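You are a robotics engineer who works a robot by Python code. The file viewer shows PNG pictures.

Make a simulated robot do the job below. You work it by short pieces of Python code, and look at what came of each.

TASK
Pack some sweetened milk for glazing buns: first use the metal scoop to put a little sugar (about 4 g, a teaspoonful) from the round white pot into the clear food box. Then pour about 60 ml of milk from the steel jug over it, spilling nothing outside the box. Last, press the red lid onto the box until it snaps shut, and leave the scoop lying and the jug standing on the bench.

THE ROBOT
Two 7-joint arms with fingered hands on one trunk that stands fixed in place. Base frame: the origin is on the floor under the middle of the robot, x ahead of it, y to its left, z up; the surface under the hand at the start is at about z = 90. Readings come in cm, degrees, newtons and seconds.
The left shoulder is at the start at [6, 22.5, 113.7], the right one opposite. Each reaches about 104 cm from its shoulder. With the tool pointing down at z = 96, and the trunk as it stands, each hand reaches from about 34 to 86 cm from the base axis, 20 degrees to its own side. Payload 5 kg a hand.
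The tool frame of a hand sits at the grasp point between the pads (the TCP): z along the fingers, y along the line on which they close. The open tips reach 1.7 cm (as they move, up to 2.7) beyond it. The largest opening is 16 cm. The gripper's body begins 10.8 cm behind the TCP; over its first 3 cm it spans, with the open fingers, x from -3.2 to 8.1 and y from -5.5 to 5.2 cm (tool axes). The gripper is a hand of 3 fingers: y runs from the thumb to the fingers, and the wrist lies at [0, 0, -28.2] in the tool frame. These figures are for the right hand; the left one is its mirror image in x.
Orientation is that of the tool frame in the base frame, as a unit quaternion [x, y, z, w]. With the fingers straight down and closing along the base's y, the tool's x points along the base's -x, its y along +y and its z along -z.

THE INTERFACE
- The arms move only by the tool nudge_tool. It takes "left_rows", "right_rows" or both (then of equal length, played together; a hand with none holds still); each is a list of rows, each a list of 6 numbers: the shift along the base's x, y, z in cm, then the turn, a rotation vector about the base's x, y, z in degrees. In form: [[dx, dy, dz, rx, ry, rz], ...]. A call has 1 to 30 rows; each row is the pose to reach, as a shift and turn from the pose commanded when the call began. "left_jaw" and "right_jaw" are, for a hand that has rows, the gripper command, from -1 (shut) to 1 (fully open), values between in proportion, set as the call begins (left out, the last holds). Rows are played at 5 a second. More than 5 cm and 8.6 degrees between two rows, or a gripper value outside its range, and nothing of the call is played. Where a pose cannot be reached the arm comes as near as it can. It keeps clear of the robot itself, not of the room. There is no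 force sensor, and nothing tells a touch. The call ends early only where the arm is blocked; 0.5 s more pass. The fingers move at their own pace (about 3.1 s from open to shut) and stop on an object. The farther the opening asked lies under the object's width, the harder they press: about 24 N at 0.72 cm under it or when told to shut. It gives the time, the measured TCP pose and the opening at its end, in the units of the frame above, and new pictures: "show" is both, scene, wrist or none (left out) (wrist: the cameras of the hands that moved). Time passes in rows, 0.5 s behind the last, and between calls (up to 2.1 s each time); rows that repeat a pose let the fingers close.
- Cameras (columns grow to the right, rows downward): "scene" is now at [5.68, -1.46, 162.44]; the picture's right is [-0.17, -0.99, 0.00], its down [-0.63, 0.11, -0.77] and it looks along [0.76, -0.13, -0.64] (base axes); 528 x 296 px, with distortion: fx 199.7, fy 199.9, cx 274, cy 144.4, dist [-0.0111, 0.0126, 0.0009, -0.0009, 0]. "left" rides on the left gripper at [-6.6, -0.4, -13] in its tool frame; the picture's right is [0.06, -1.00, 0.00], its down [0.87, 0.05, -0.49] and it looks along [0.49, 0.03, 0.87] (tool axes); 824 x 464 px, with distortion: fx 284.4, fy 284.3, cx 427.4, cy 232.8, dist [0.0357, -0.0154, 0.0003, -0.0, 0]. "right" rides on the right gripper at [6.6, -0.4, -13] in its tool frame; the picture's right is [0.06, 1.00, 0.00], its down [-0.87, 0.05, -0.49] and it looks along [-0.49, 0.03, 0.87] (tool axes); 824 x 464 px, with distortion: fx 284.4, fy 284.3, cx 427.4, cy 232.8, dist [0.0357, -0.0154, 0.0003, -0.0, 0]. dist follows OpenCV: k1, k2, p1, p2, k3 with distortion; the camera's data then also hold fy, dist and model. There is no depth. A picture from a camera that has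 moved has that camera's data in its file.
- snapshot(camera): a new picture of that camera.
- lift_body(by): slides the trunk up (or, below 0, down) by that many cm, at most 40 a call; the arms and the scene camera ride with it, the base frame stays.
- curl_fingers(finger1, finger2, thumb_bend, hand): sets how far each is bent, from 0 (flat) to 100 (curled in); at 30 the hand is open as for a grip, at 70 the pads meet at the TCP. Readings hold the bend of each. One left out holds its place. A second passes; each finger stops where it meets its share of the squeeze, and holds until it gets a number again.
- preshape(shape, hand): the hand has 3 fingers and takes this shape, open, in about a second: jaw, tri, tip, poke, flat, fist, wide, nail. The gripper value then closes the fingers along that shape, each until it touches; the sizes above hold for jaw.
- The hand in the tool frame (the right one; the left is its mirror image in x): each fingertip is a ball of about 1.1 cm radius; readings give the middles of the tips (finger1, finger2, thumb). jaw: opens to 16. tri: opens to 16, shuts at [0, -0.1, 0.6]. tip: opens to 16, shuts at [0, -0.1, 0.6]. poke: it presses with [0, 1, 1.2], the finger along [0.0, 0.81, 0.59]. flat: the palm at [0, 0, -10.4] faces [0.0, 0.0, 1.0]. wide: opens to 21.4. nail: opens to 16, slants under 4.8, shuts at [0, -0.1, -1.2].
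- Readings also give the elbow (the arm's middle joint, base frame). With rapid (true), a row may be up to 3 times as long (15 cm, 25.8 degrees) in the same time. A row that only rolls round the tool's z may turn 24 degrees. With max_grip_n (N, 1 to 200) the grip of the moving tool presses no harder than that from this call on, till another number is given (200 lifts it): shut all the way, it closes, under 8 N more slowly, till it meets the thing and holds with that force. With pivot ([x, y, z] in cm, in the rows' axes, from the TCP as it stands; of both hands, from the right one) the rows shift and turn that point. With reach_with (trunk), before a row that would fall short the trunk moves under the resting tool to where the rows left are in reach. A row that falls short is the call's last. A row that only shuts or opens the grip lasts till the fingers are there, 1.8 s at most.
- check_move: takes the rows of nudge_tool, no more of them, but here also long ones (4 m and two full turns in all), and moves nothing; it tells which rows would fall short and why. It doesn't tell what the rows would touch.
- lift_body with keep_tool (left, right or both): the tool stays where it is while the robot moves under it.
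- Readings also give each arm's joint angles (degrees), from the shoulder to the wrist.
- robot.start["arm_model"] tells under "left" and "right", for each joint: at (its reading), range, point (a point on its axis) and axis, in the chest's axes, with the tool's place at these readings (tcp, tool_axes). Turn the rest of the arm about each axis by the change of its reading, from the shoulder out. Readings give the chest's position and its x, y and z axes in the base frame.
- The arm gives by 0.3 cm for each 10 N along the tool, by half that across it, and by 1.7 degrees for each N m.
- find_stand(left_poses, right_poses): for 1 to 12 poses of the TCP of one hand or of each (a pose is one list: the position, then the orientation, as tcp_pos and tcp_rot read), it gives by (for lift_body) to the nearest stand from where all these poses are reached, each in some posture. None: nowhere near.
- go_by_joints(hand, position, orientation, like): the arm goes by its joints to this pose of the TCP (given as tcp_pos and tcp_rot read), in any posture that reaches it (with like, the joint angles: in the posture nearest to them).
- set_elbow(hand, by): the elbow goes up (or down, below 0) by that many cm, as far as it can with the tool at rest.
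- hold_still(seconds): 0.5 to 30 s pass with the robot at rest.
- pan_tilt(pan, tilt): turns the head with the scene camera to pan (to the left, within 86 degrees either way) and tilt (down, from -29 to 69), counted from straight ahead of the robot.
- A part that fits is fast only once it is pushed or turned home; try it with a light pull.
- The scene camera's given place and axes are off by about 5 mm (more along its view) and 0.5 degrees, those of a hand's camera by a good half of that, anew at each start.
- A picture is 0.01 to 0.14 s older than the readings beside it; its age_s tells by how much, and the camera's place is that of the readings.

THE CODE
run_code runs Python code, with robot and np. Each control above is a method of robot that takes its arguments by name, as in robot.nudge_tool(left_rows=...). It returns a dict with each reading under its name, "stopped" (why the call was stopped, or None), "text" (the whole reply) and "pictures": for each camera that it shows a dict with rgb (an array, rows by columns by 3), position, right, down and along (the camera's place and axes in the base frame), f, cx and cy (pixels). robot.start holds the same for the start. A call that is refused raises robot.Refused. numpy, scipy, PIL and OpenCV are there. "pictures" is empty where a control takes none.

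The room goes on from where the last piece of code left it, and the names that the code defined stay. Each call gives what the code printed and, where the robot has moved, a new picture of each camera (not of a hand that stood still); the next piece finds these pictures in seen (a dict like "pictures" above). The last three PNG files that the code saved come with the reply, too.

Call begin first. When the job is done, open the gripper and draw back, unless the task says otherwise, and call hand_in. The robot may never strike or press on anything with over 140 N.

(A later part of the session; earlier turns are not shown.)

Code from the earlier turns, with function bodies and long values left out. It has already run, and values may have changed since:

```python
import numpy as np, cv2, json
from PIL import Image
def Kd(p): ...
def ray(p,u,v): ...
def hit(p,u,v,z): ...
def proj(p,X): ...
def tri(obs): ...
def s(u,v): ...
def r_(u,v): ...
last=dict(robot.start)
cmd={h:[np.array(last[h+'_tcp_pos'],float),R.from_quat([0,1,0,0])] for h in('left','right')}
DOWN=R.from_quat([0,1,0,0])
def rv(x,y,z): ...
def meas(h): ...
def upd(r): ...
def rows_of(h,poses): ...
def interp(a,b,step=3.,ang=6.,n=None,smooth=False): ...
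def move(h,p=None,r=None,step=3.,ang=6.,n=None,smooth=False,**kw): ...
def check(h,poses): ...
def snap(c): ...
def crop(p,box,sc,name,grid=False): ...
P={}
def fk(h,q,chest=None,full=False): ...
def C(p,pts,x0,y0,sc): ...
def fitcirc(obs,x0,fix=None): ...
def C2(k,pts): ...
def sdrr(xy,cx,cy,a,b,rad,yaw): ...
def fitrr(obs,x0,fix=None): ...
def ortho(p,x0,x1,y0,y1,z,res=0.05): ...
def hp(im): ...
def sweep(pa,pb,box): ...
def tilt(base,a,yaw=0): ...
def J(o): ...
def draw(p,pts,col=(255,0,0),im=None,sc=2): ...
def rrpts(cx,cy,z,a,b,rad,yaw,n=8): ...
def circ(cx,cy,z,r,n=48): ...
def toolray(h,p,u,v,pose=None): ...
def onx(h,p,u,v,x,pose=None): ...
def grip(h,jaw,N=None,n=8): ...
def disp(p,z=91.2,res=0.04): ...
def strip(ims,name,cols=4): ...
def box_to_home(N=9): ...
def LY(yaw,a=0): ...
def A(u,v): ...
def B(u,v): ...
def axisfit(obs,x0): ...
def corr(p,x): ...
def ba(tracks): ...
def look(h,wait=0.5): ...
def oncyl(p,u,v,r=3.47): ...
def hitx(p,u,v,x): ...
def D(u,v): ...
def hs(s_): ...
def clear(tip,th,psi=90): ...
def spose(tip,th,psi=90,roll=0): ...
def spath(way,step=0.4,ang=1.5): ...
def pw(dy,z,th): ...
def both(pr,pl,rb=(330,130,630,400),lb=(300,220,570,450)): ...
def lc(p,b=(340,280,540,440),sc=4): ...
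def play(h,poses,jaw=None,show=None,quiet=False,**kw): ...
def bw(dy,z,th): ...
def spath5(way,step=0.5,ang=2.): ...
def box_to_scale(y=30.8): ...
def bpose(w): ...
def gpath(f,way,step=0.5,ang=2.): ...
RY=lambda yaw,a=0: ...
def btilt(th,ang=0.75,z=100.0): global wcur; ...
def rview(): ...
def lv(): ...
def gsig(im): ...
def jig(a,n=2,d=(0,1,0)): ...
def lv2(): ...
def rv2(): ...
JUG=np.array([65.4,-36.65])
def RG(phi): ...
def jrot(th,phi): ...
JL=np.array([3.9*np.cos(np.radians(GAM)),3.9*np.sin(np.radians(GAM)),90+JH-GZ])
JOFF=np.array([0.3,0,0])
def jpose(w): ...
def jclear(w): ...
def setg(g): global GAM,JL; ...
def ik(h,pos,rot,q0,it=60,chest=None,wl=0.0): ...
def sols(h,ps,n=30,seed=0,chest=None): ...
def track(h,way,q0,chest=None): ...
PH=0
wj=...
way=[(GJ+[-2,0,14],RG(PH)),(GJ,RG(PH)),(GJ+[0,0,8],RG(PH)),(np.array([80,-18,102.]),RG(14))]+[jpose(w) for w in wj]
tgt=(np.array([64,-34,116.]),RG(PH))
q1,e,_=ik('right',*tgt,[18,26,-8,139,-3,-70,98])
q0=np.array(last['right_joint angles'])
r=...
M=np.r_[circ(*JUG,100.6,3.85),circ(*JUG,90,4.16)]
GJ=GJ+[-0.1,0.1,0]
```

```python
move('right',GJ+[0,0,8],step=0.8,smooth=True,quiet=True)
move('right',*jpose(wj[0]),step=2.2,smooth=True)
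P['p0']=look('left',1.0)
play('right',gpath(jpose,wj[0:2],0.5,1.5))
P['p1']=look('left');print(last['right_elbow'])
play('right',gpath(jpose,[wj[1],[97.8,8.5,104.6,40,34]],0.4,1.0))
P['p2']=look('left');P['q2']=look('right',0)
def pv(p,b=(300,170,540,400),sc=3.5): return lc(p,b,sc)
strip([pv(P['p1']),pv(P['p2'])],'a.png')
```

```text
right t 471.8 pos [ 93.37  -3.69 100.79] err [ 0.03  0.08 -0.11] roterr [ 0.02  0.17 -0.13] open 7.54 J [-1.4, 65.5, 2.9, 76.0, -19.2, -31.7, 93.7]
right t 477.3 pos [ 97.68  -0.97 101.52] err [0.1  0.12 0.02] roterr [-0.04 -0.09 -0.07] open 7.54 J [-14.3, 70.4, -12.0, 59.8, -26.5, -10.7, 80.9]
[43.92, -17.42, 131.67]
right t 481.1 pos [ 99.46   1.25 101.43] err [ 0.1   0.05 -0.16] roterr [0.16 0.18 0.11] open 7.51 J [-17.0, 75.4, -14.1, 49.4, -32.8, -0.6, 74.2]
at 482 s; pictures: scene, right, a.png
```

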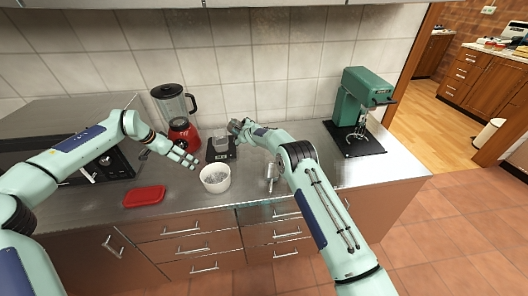

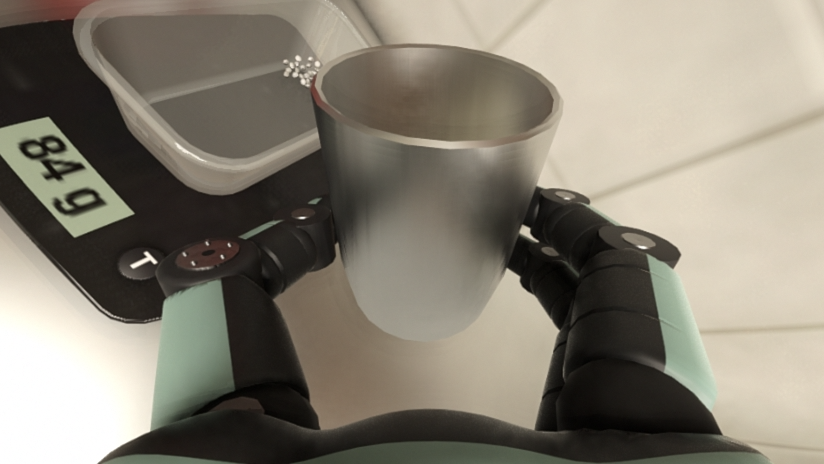

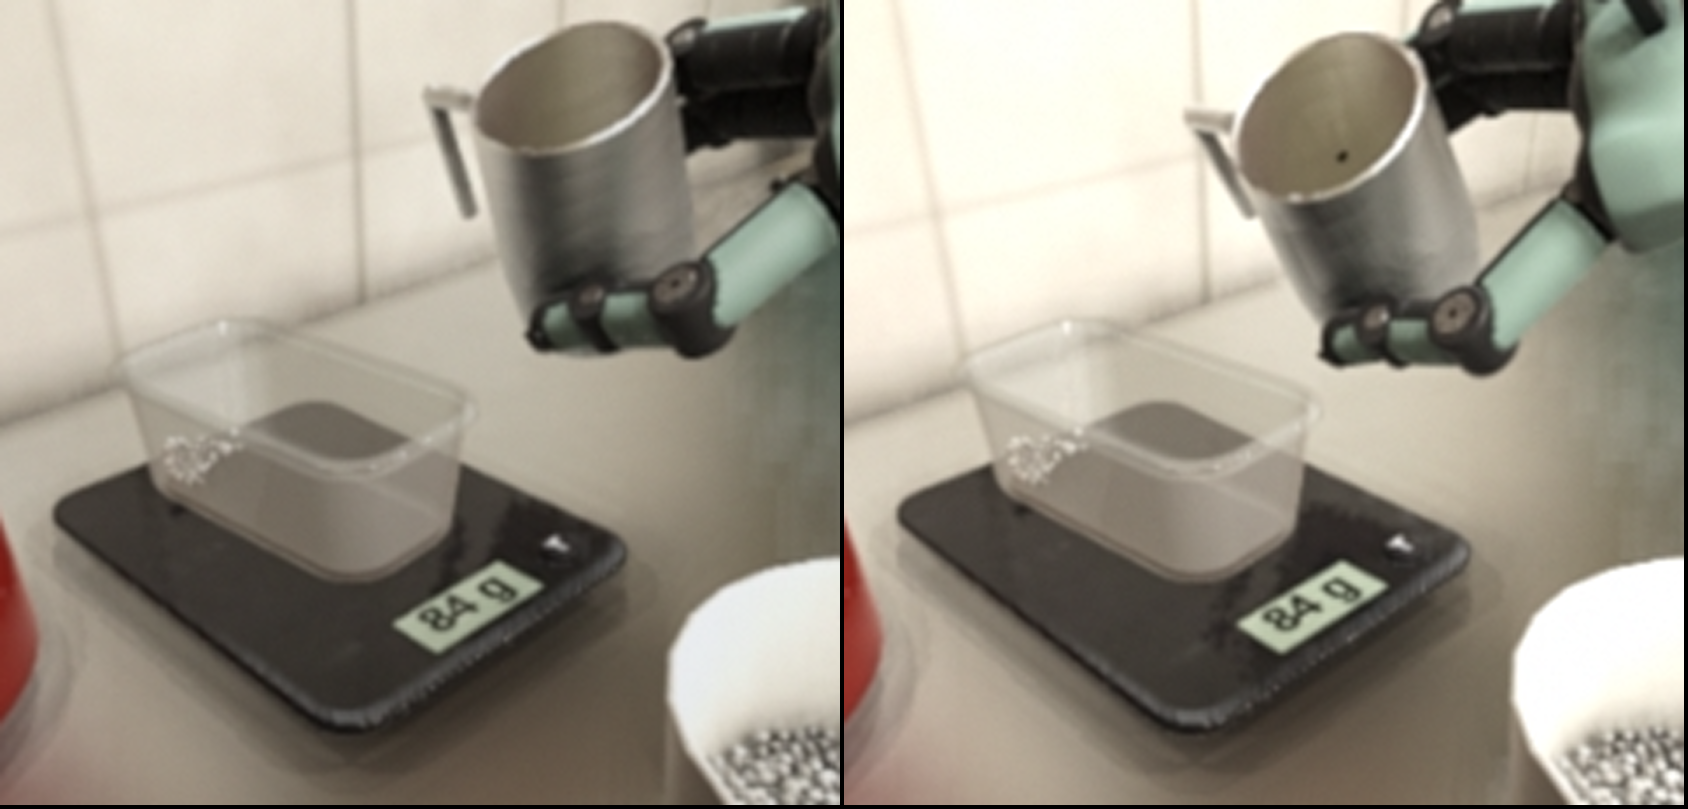

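```python
jc=[97.8,8.5,104.6,40,34]
def jgo(w,step=0.3,ang=0.8,quiet=True):
    global jc
    play('right',gpath(jpose,[jc,w],step,ang),quiet=quiet);jc=list(w)
print(jclear([98.8,11.8,103.8,48,35]),jclear([98.8,12.2,103.1,52,35]))
jgo([98.8,11.8,103.8,48,35]);P['p3']=look('left')
jgo([98.8,12.2,103.1,52,35],quiet=False);P['p4']=look('left')
def lipnow():
    p,q=meas('right');Rj=q*RG(0).inv();return p-Rj.apply(JOFF-JL)
L=lipnow();print(L)
im=draw(P['p4'],np.array([L-[0,0,d] for d in np.arange(0,11,1.)]),(255,0,0),sc=4)
strip([pv(P['p3']),im[680:1600,1200:2160][::-1,::-1]],'a.png')
```

```text
(array([ 2.1,  0.5, 96.4, 97. ]), array([ 76.7,  -1.3, 115.8]), np.float64(73.9)) (array([ 1.8,  0.2, 96.3, 96.6]), array([ 76.5,  -0. , 115.7]), np.float64(74.1))
right t 487.2 pos [100.61   4.48 101.58] err [ 0.03  0.   -0.13] roterr [-0.12 -0.02 -0.17] open 7.51 J [-22.3, 82.7, -22.5, 37.4, -36.2, 10.0, 71.3]
[ 98.86  12.23 102.96]
at 488 s; pictures: scene, right, a.png
```

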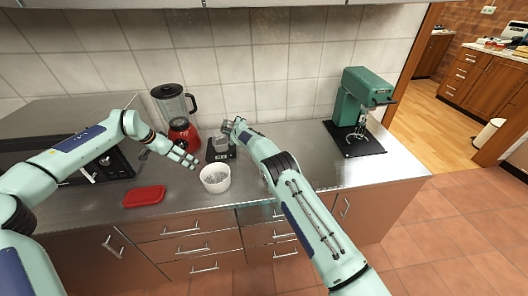

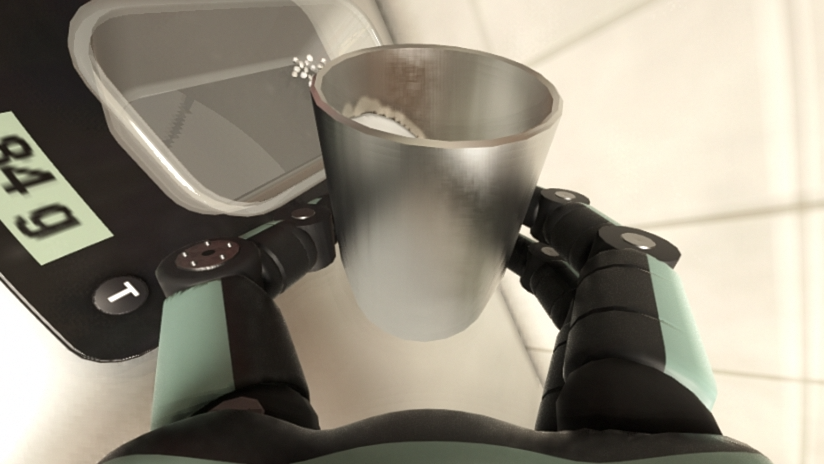

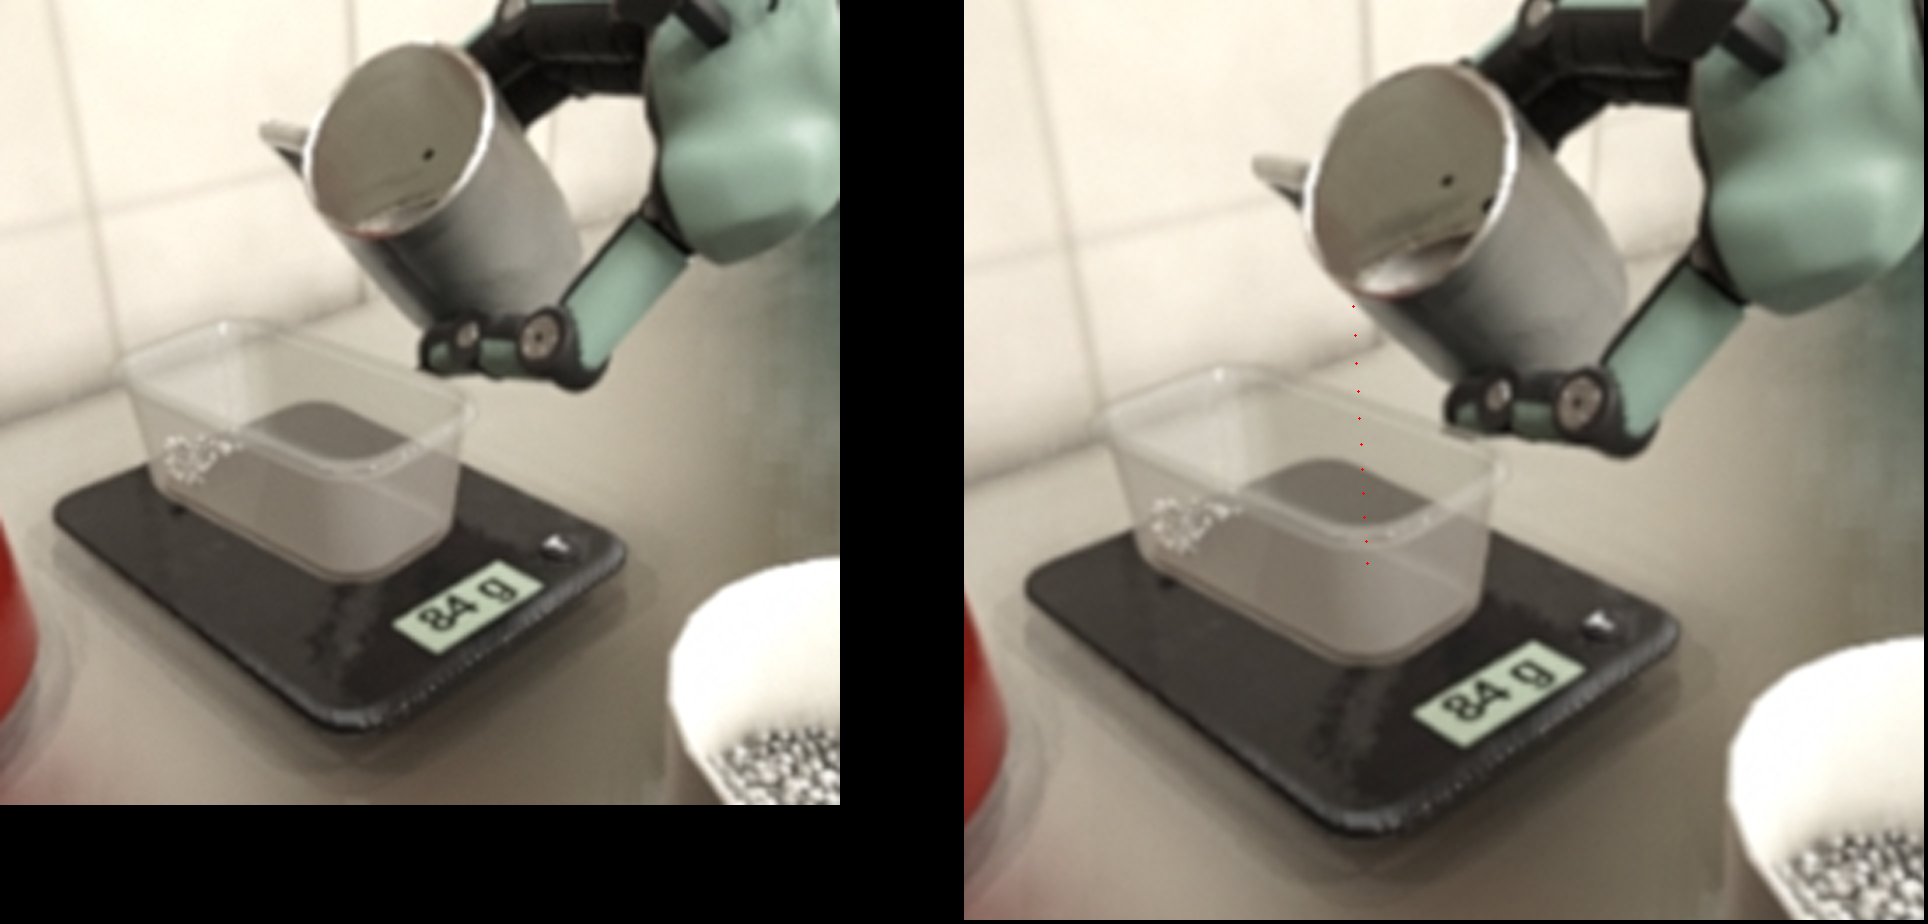

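```python
def jw(th): return [98.9,12.4,float(np.interp(th,[52,56,60,68,76],[103.1,102.7,102.2,101.3,100.7])),th,35]
ims=[]
for th in (56,59):
    jgo(jw(th),0.3,0.6);ims.append(pv(look('left',1.0)))
strip(ims,'a.png')
```

```text
at 493 s; pictures: scene, right, a.png
```

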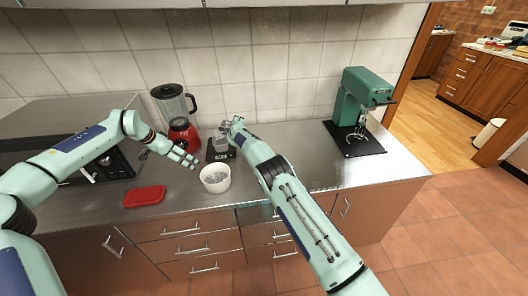

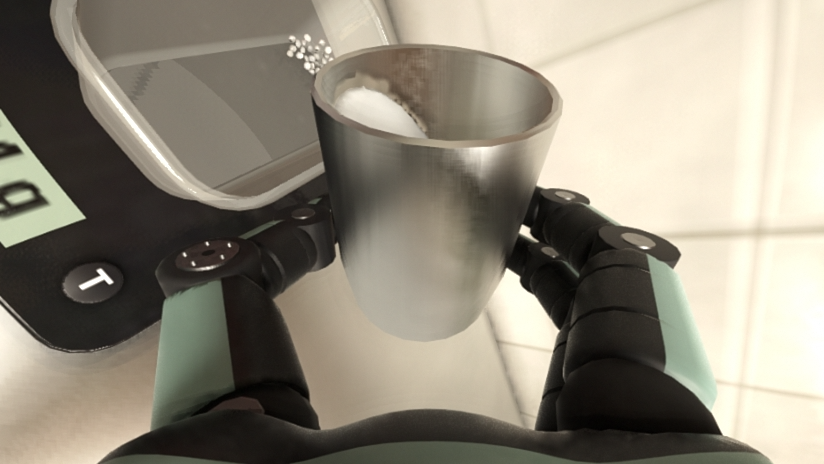

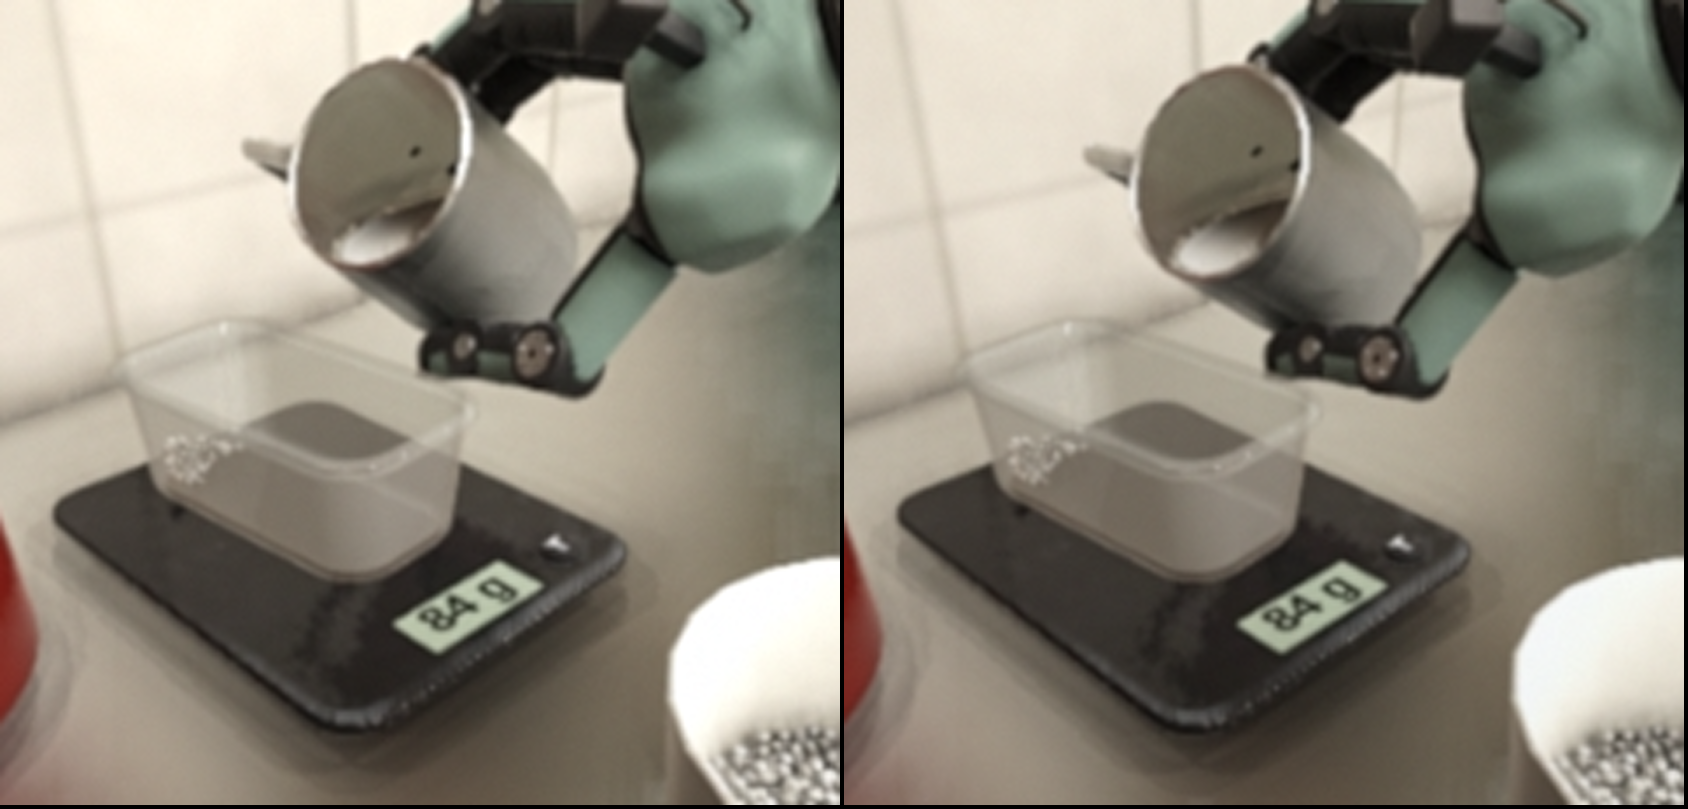

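```python
ims=[]
for th in (61.5,63.5):
    jgo(jw(th),0.3,0.6);ims.append(pv(look('left',0.5)))
strip(ims,'a.png')
```

```text
at 497 s; pictures: scene, right, a.png
```

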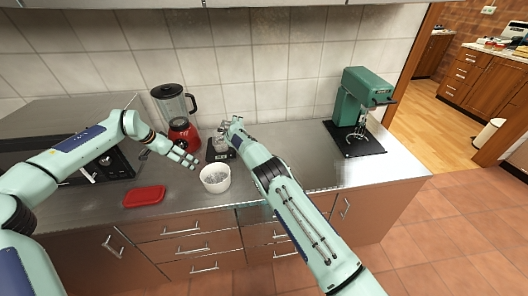

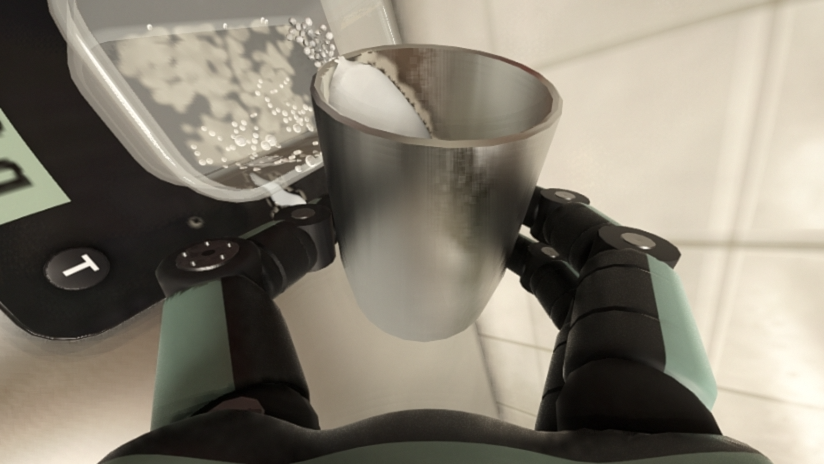

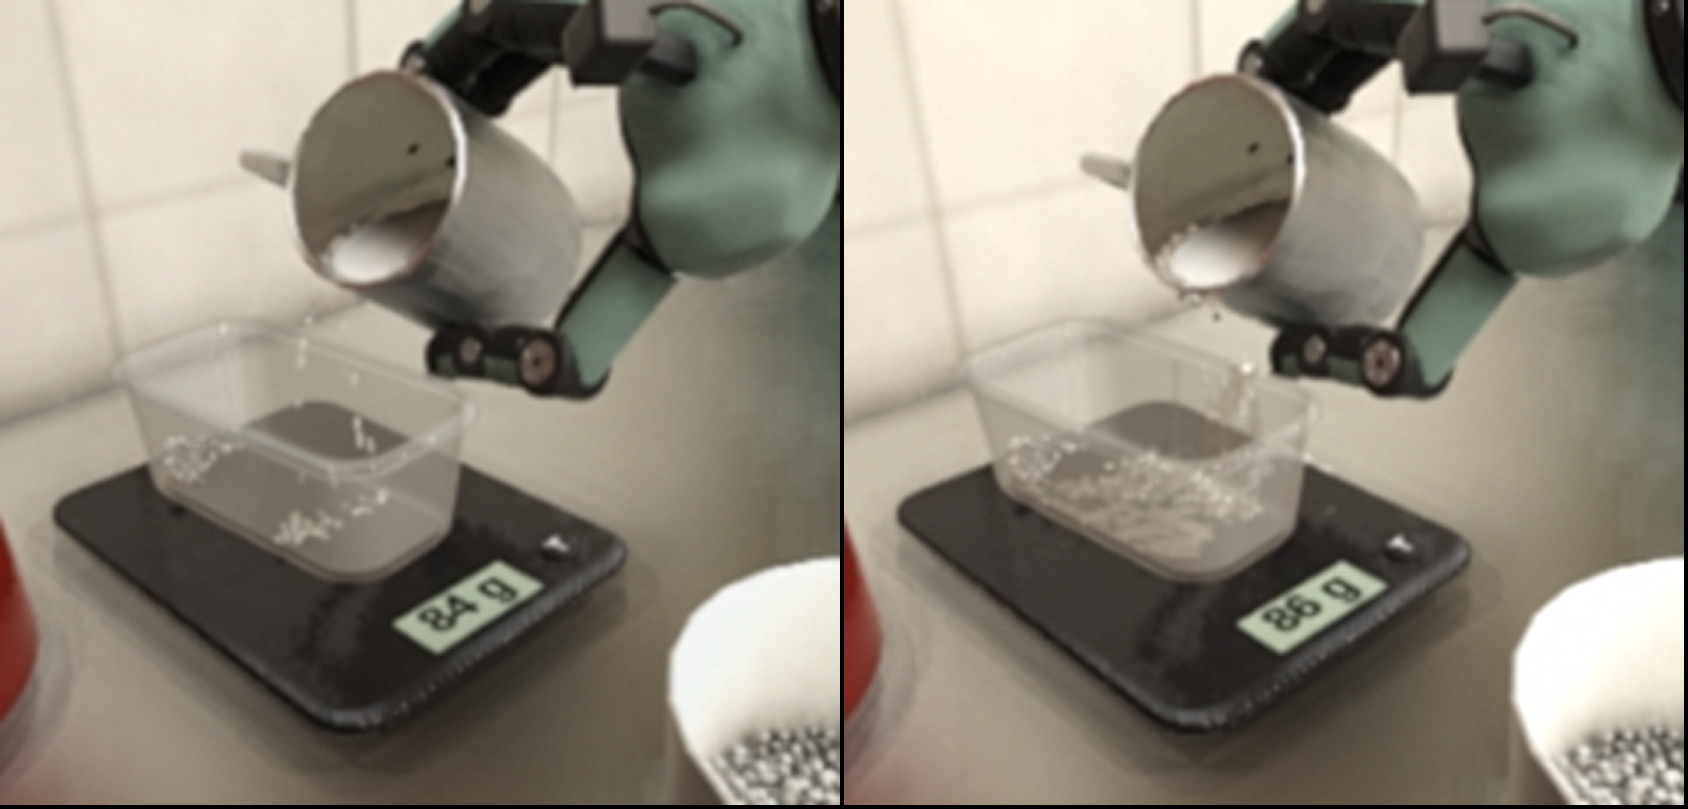

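```python
P['p5']=look('left',0);P['q5']=look('right',0)
play('right',[jpose(w) for w in ([98.9,13.0,102.9,60.5,35],[98.9,13.5,104,57.5,35],[98.9,13.8,104.8,55,35],[98.9,13.8,105.2,53.5,35])]);jc=[98.9,13.8,105.2,53.5,35]
P['p6']=look('left',1.5);P['q6']=look('right',0)
strip([pv(P['p5']),pv(P['p6'])],'a.png');crop(P['q5'],(100,0,400,280),4,'b.png');crop(P['q6'],(60,0,400,330),4,'c.png')
```

```text
right t 500.4 pos [100.69   6.   103.96] err [ 0.   -0.04 -0.05] roterr [0.04 0.19 0.25] open 7.5 J [-22.8, 83.0, -20.2, 33.0, -36.3, 15.6, 65.6]
at 502 s; pictures: scene, right, a.png, b.png, c.png
```

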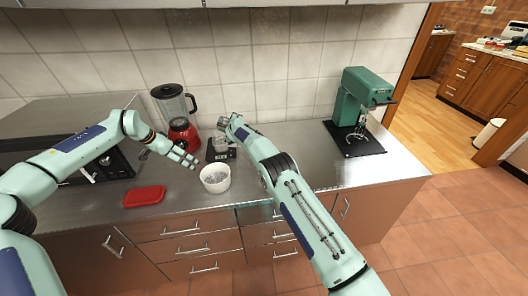

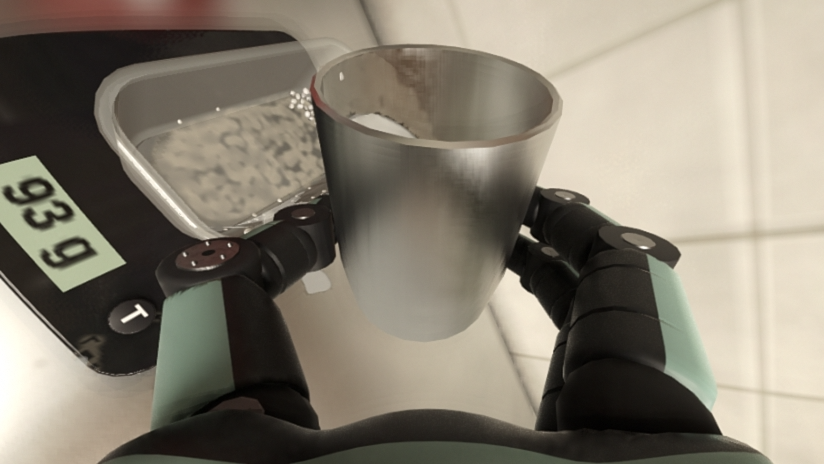

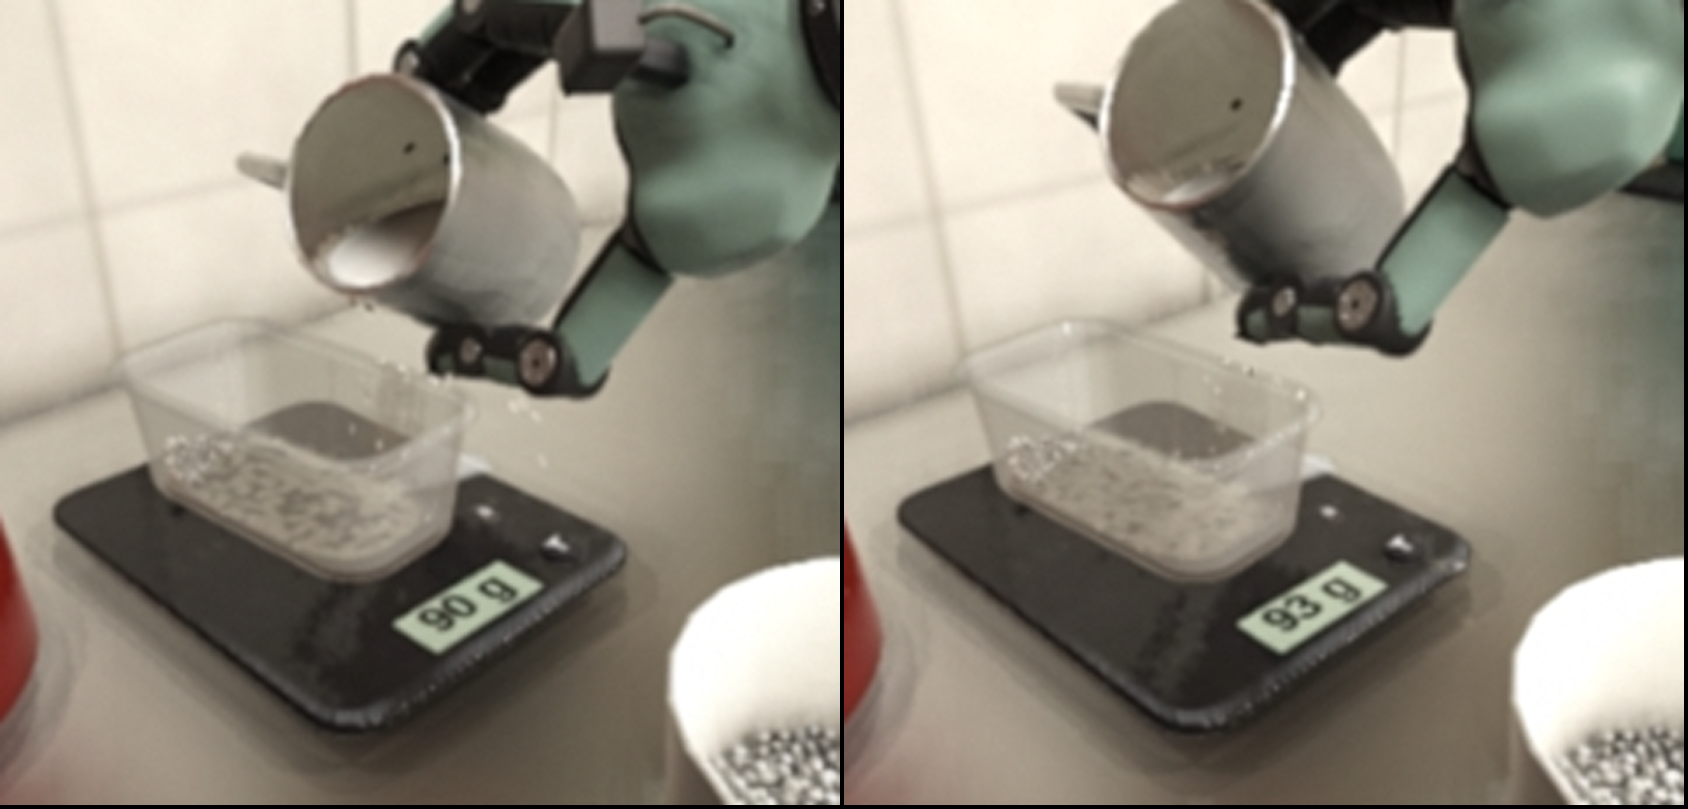

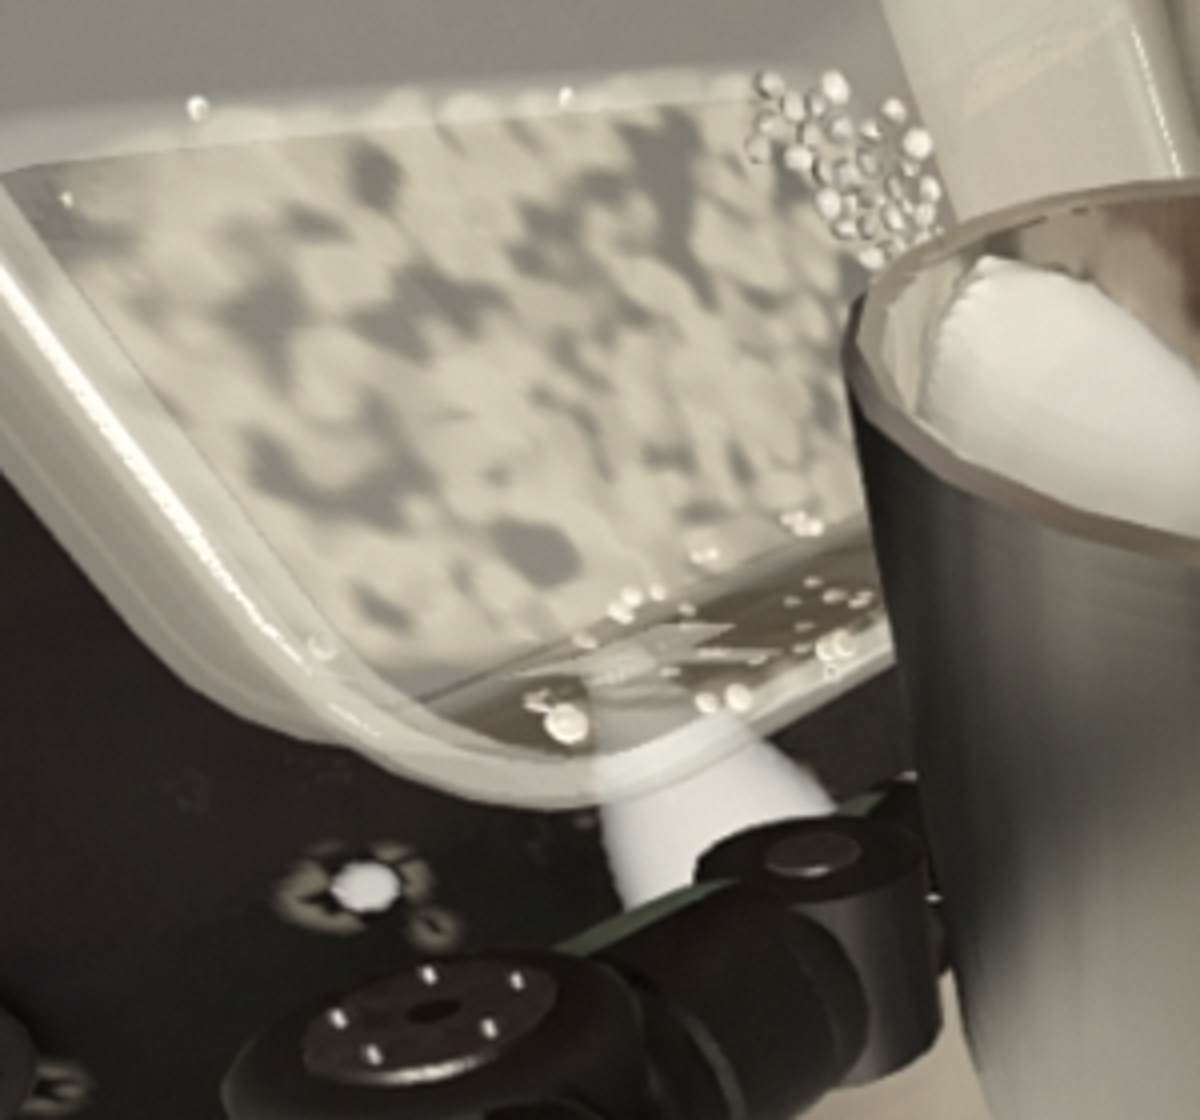

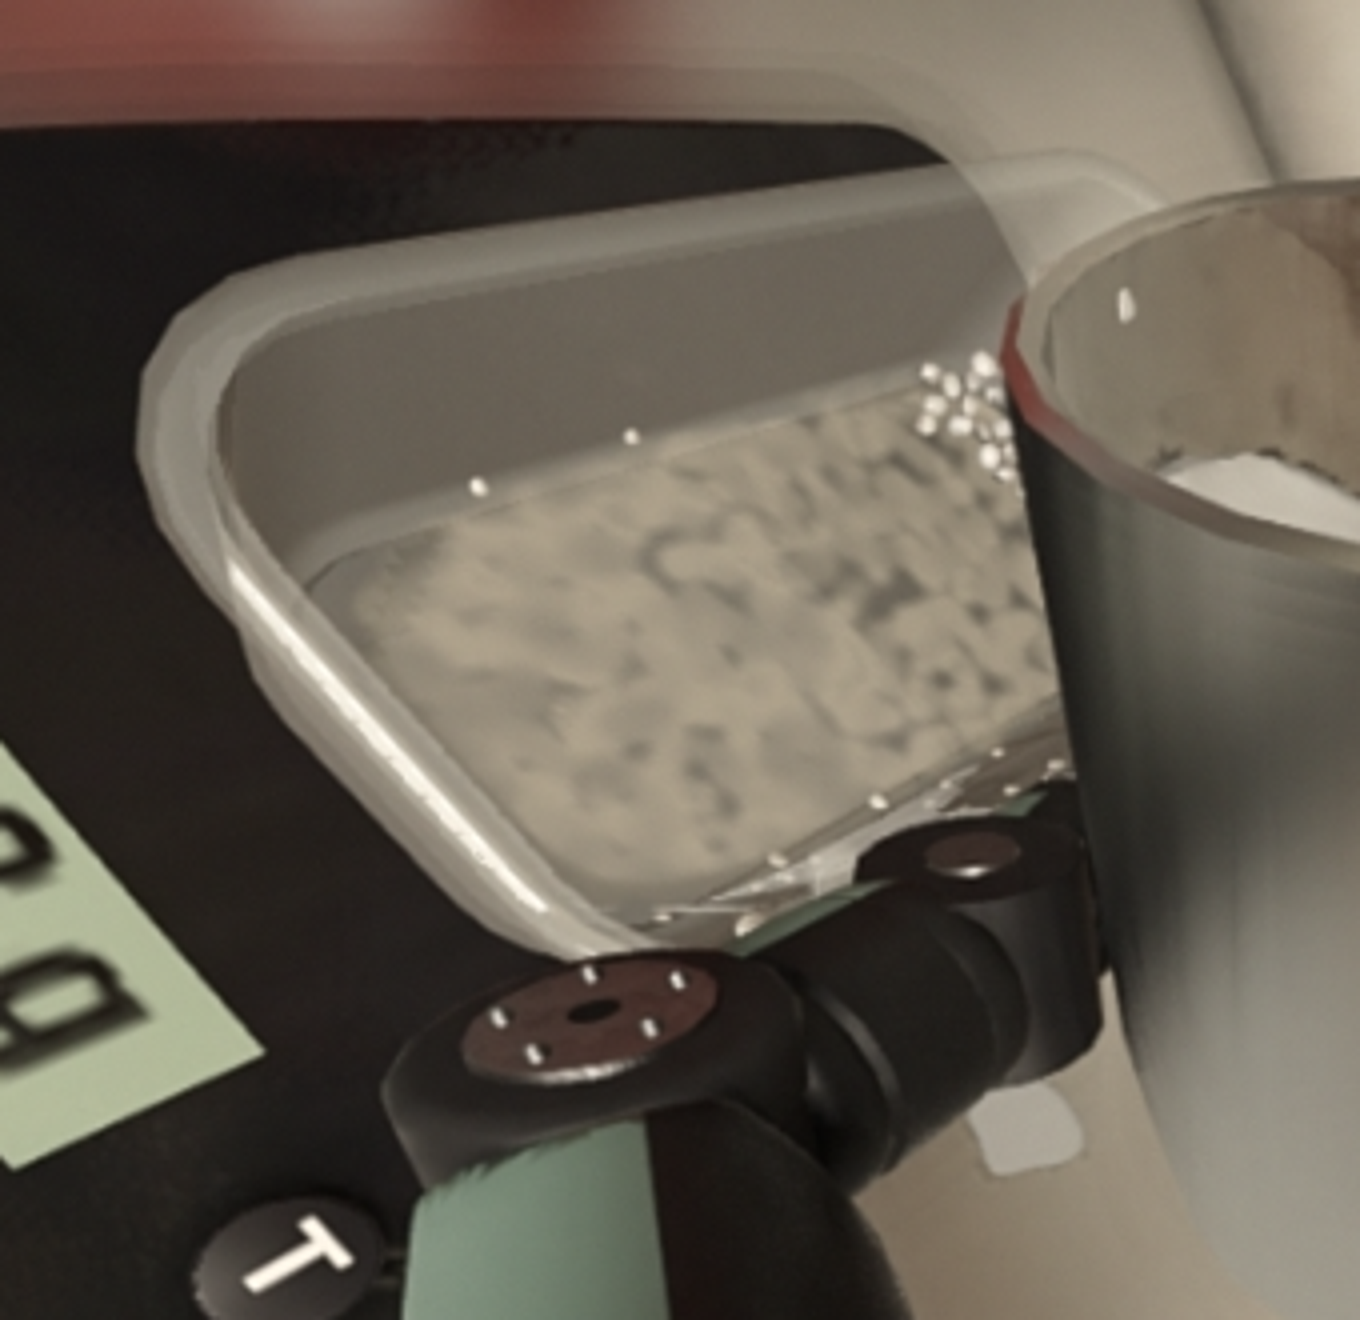

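```python
jgo([98.9,13.8,107.5,40,35],0.5,2);upd(robot.hold_still(seconds=1))
jgo([97,8,110,15,31],0.7,2)
jgo([90,-8,109,0,20],1.0,2)
P['p7']=look('left',1.0);P['q7']=look('right',0)
strip([pv(P['p7'],(300,170,540,330),6)],'a.png');crop(P['q7'],(0,0,400,330),4,'b.png')
```

```text
at 515 s; pictures: scene, right, a.png, b.png
```

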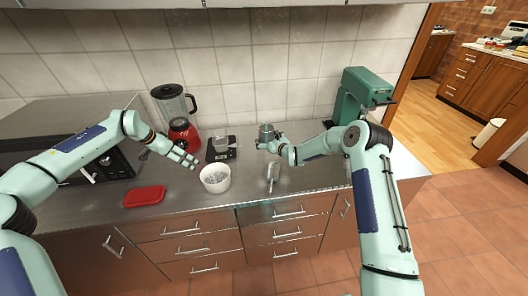

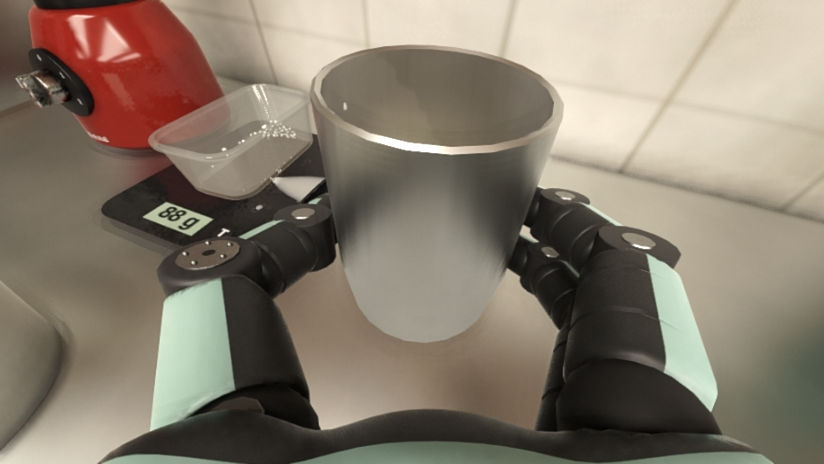

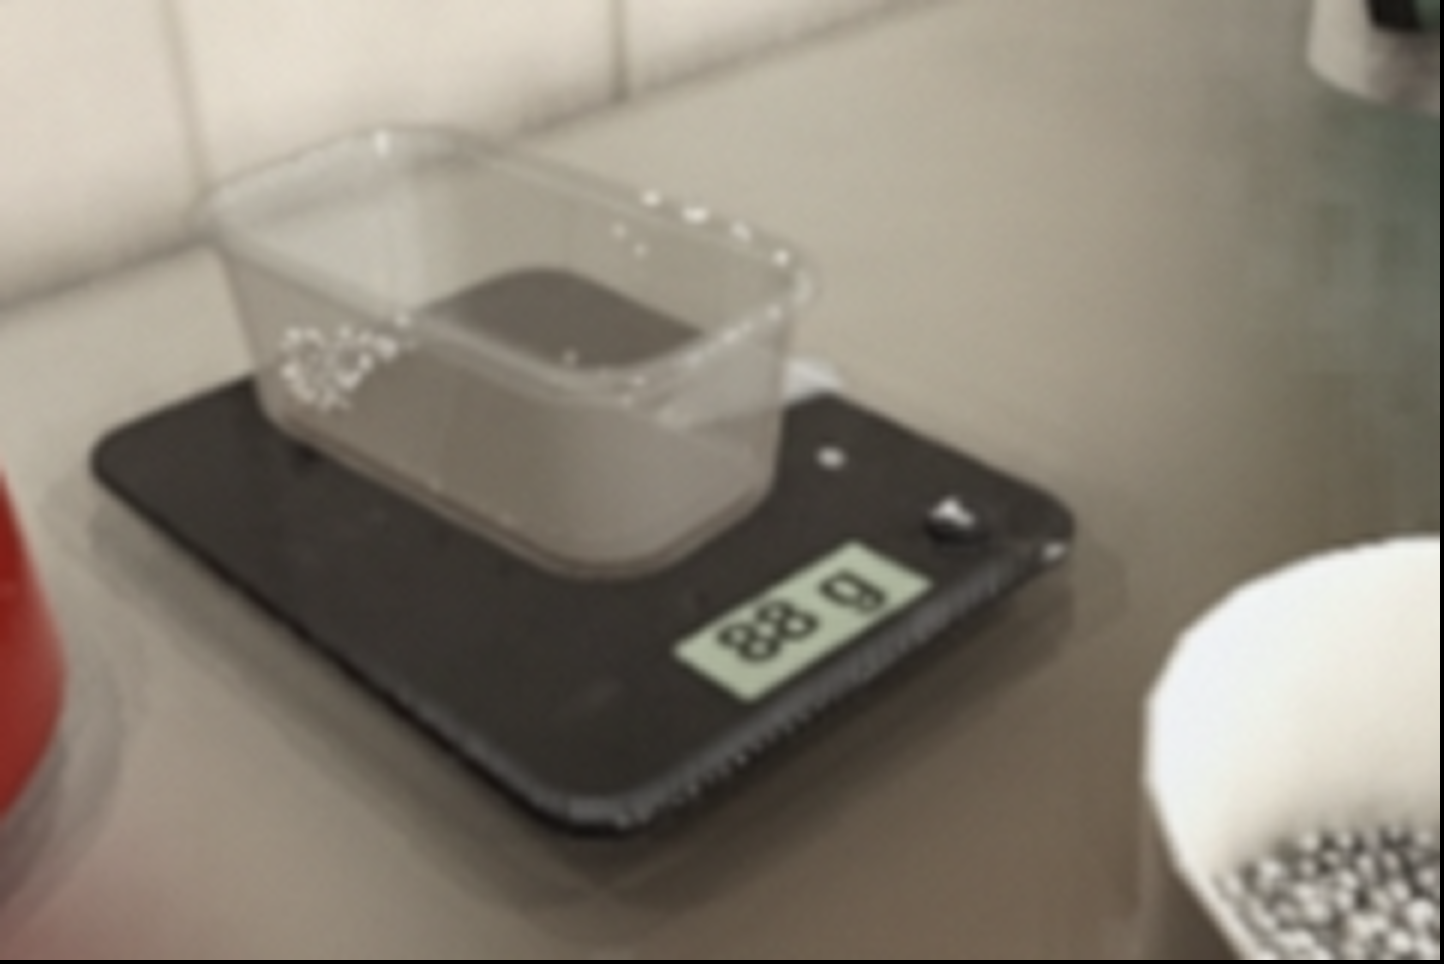

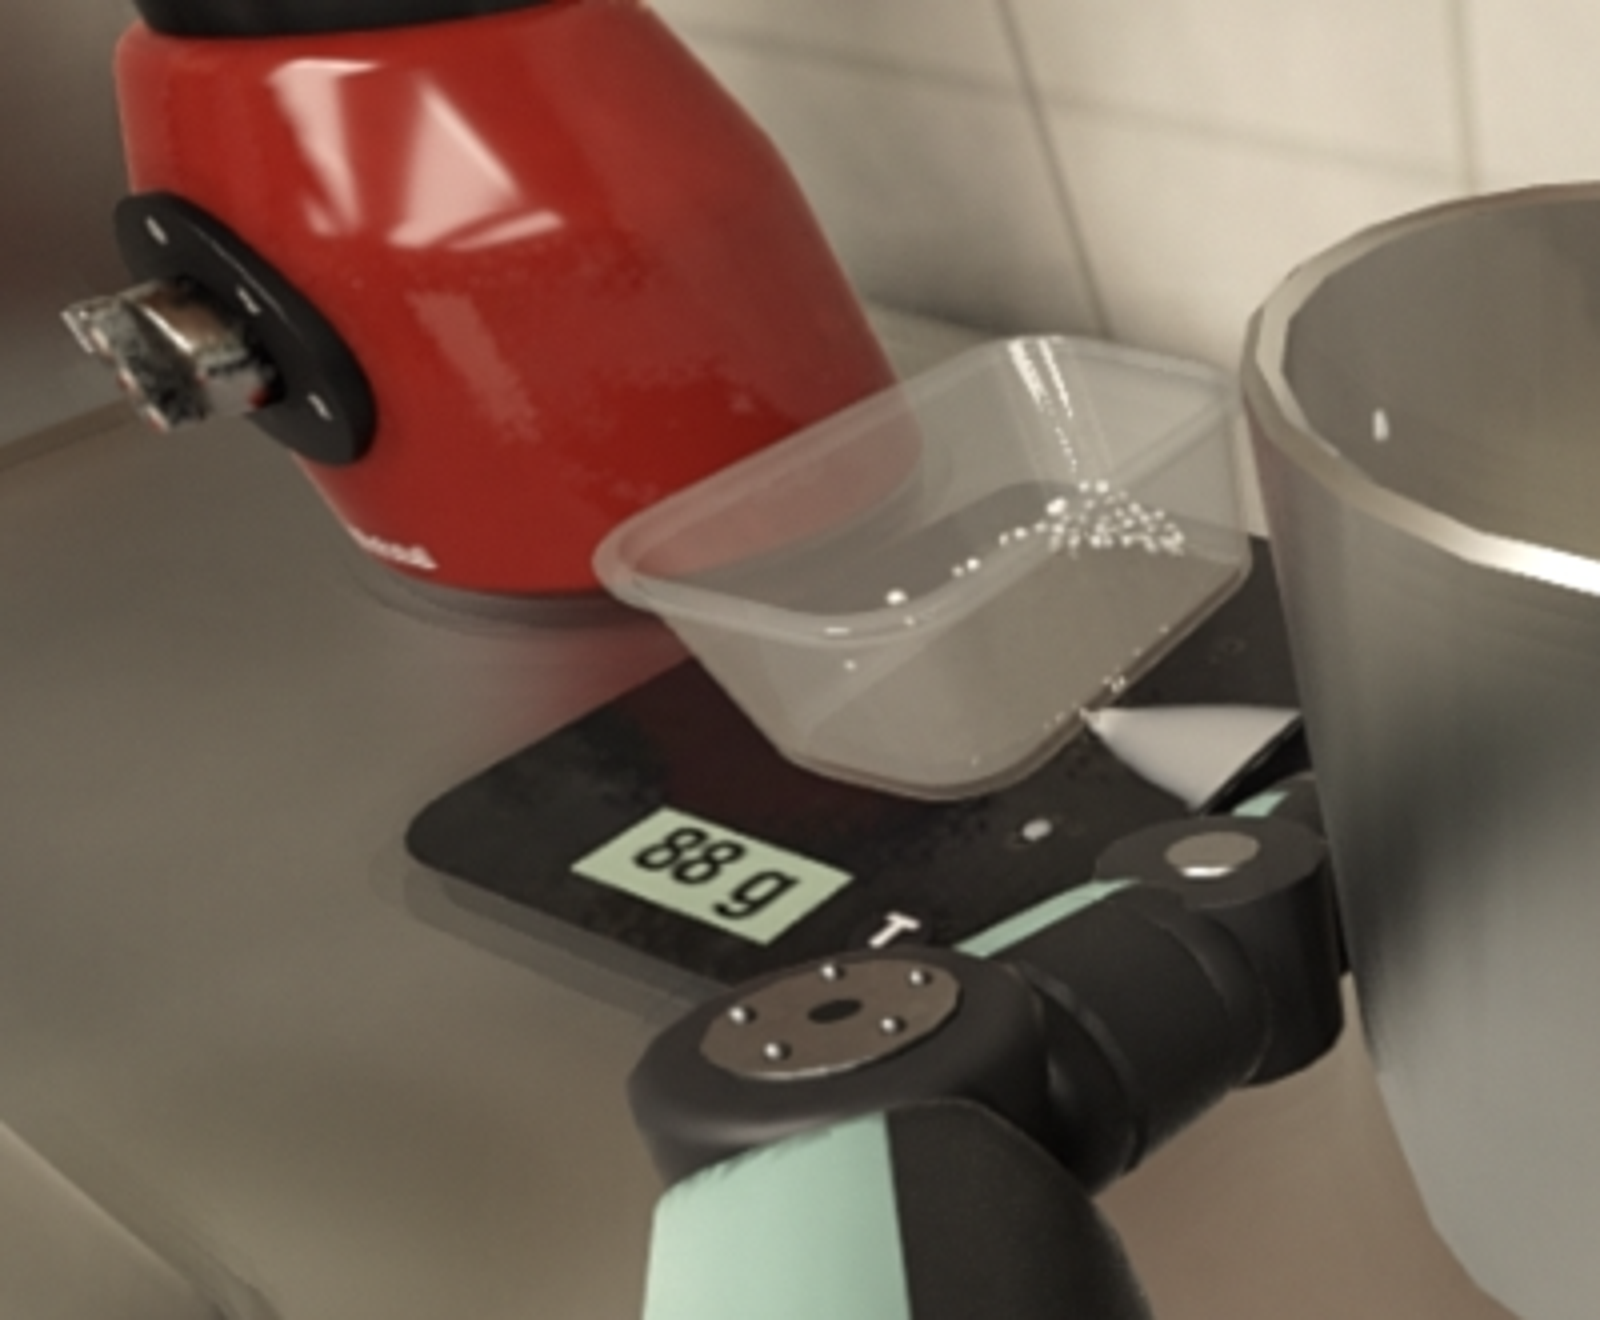

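```python
jgo([84,-20,109,0,10],1.2,2)
move('left',[86,12,109],LY(-15,30),step=2)
move('left',[92,4,105],LY(-15,38),step=2)
P['l20']=look('left',1.0)
Image.fromarray(ortho(P['l20'],86,114,-6,24,91.8,0.03)).save('a.png')
```

```text
left t 520.7 pos [ 85.87  12.14 108.9 ] err [-0.13  0.14 -0.1 ] roterr [ 0.05 -0.07 -0.34] open 16.0 J [15.4, 61.8, 55.2, 65.0, -96.8, 70.0, -83.4]
left t 522.6 pos [ 91.87   4.08 104.99] err [-0.13  0.08 -0.01] roterr [-0.2   0.1  -0.27] open 16.0 J [7.5, 72.7, 54.0, 53.9, -103.6, 60.2, -76.5]
at 524 s; pictures: scene, right, left, a.png
```

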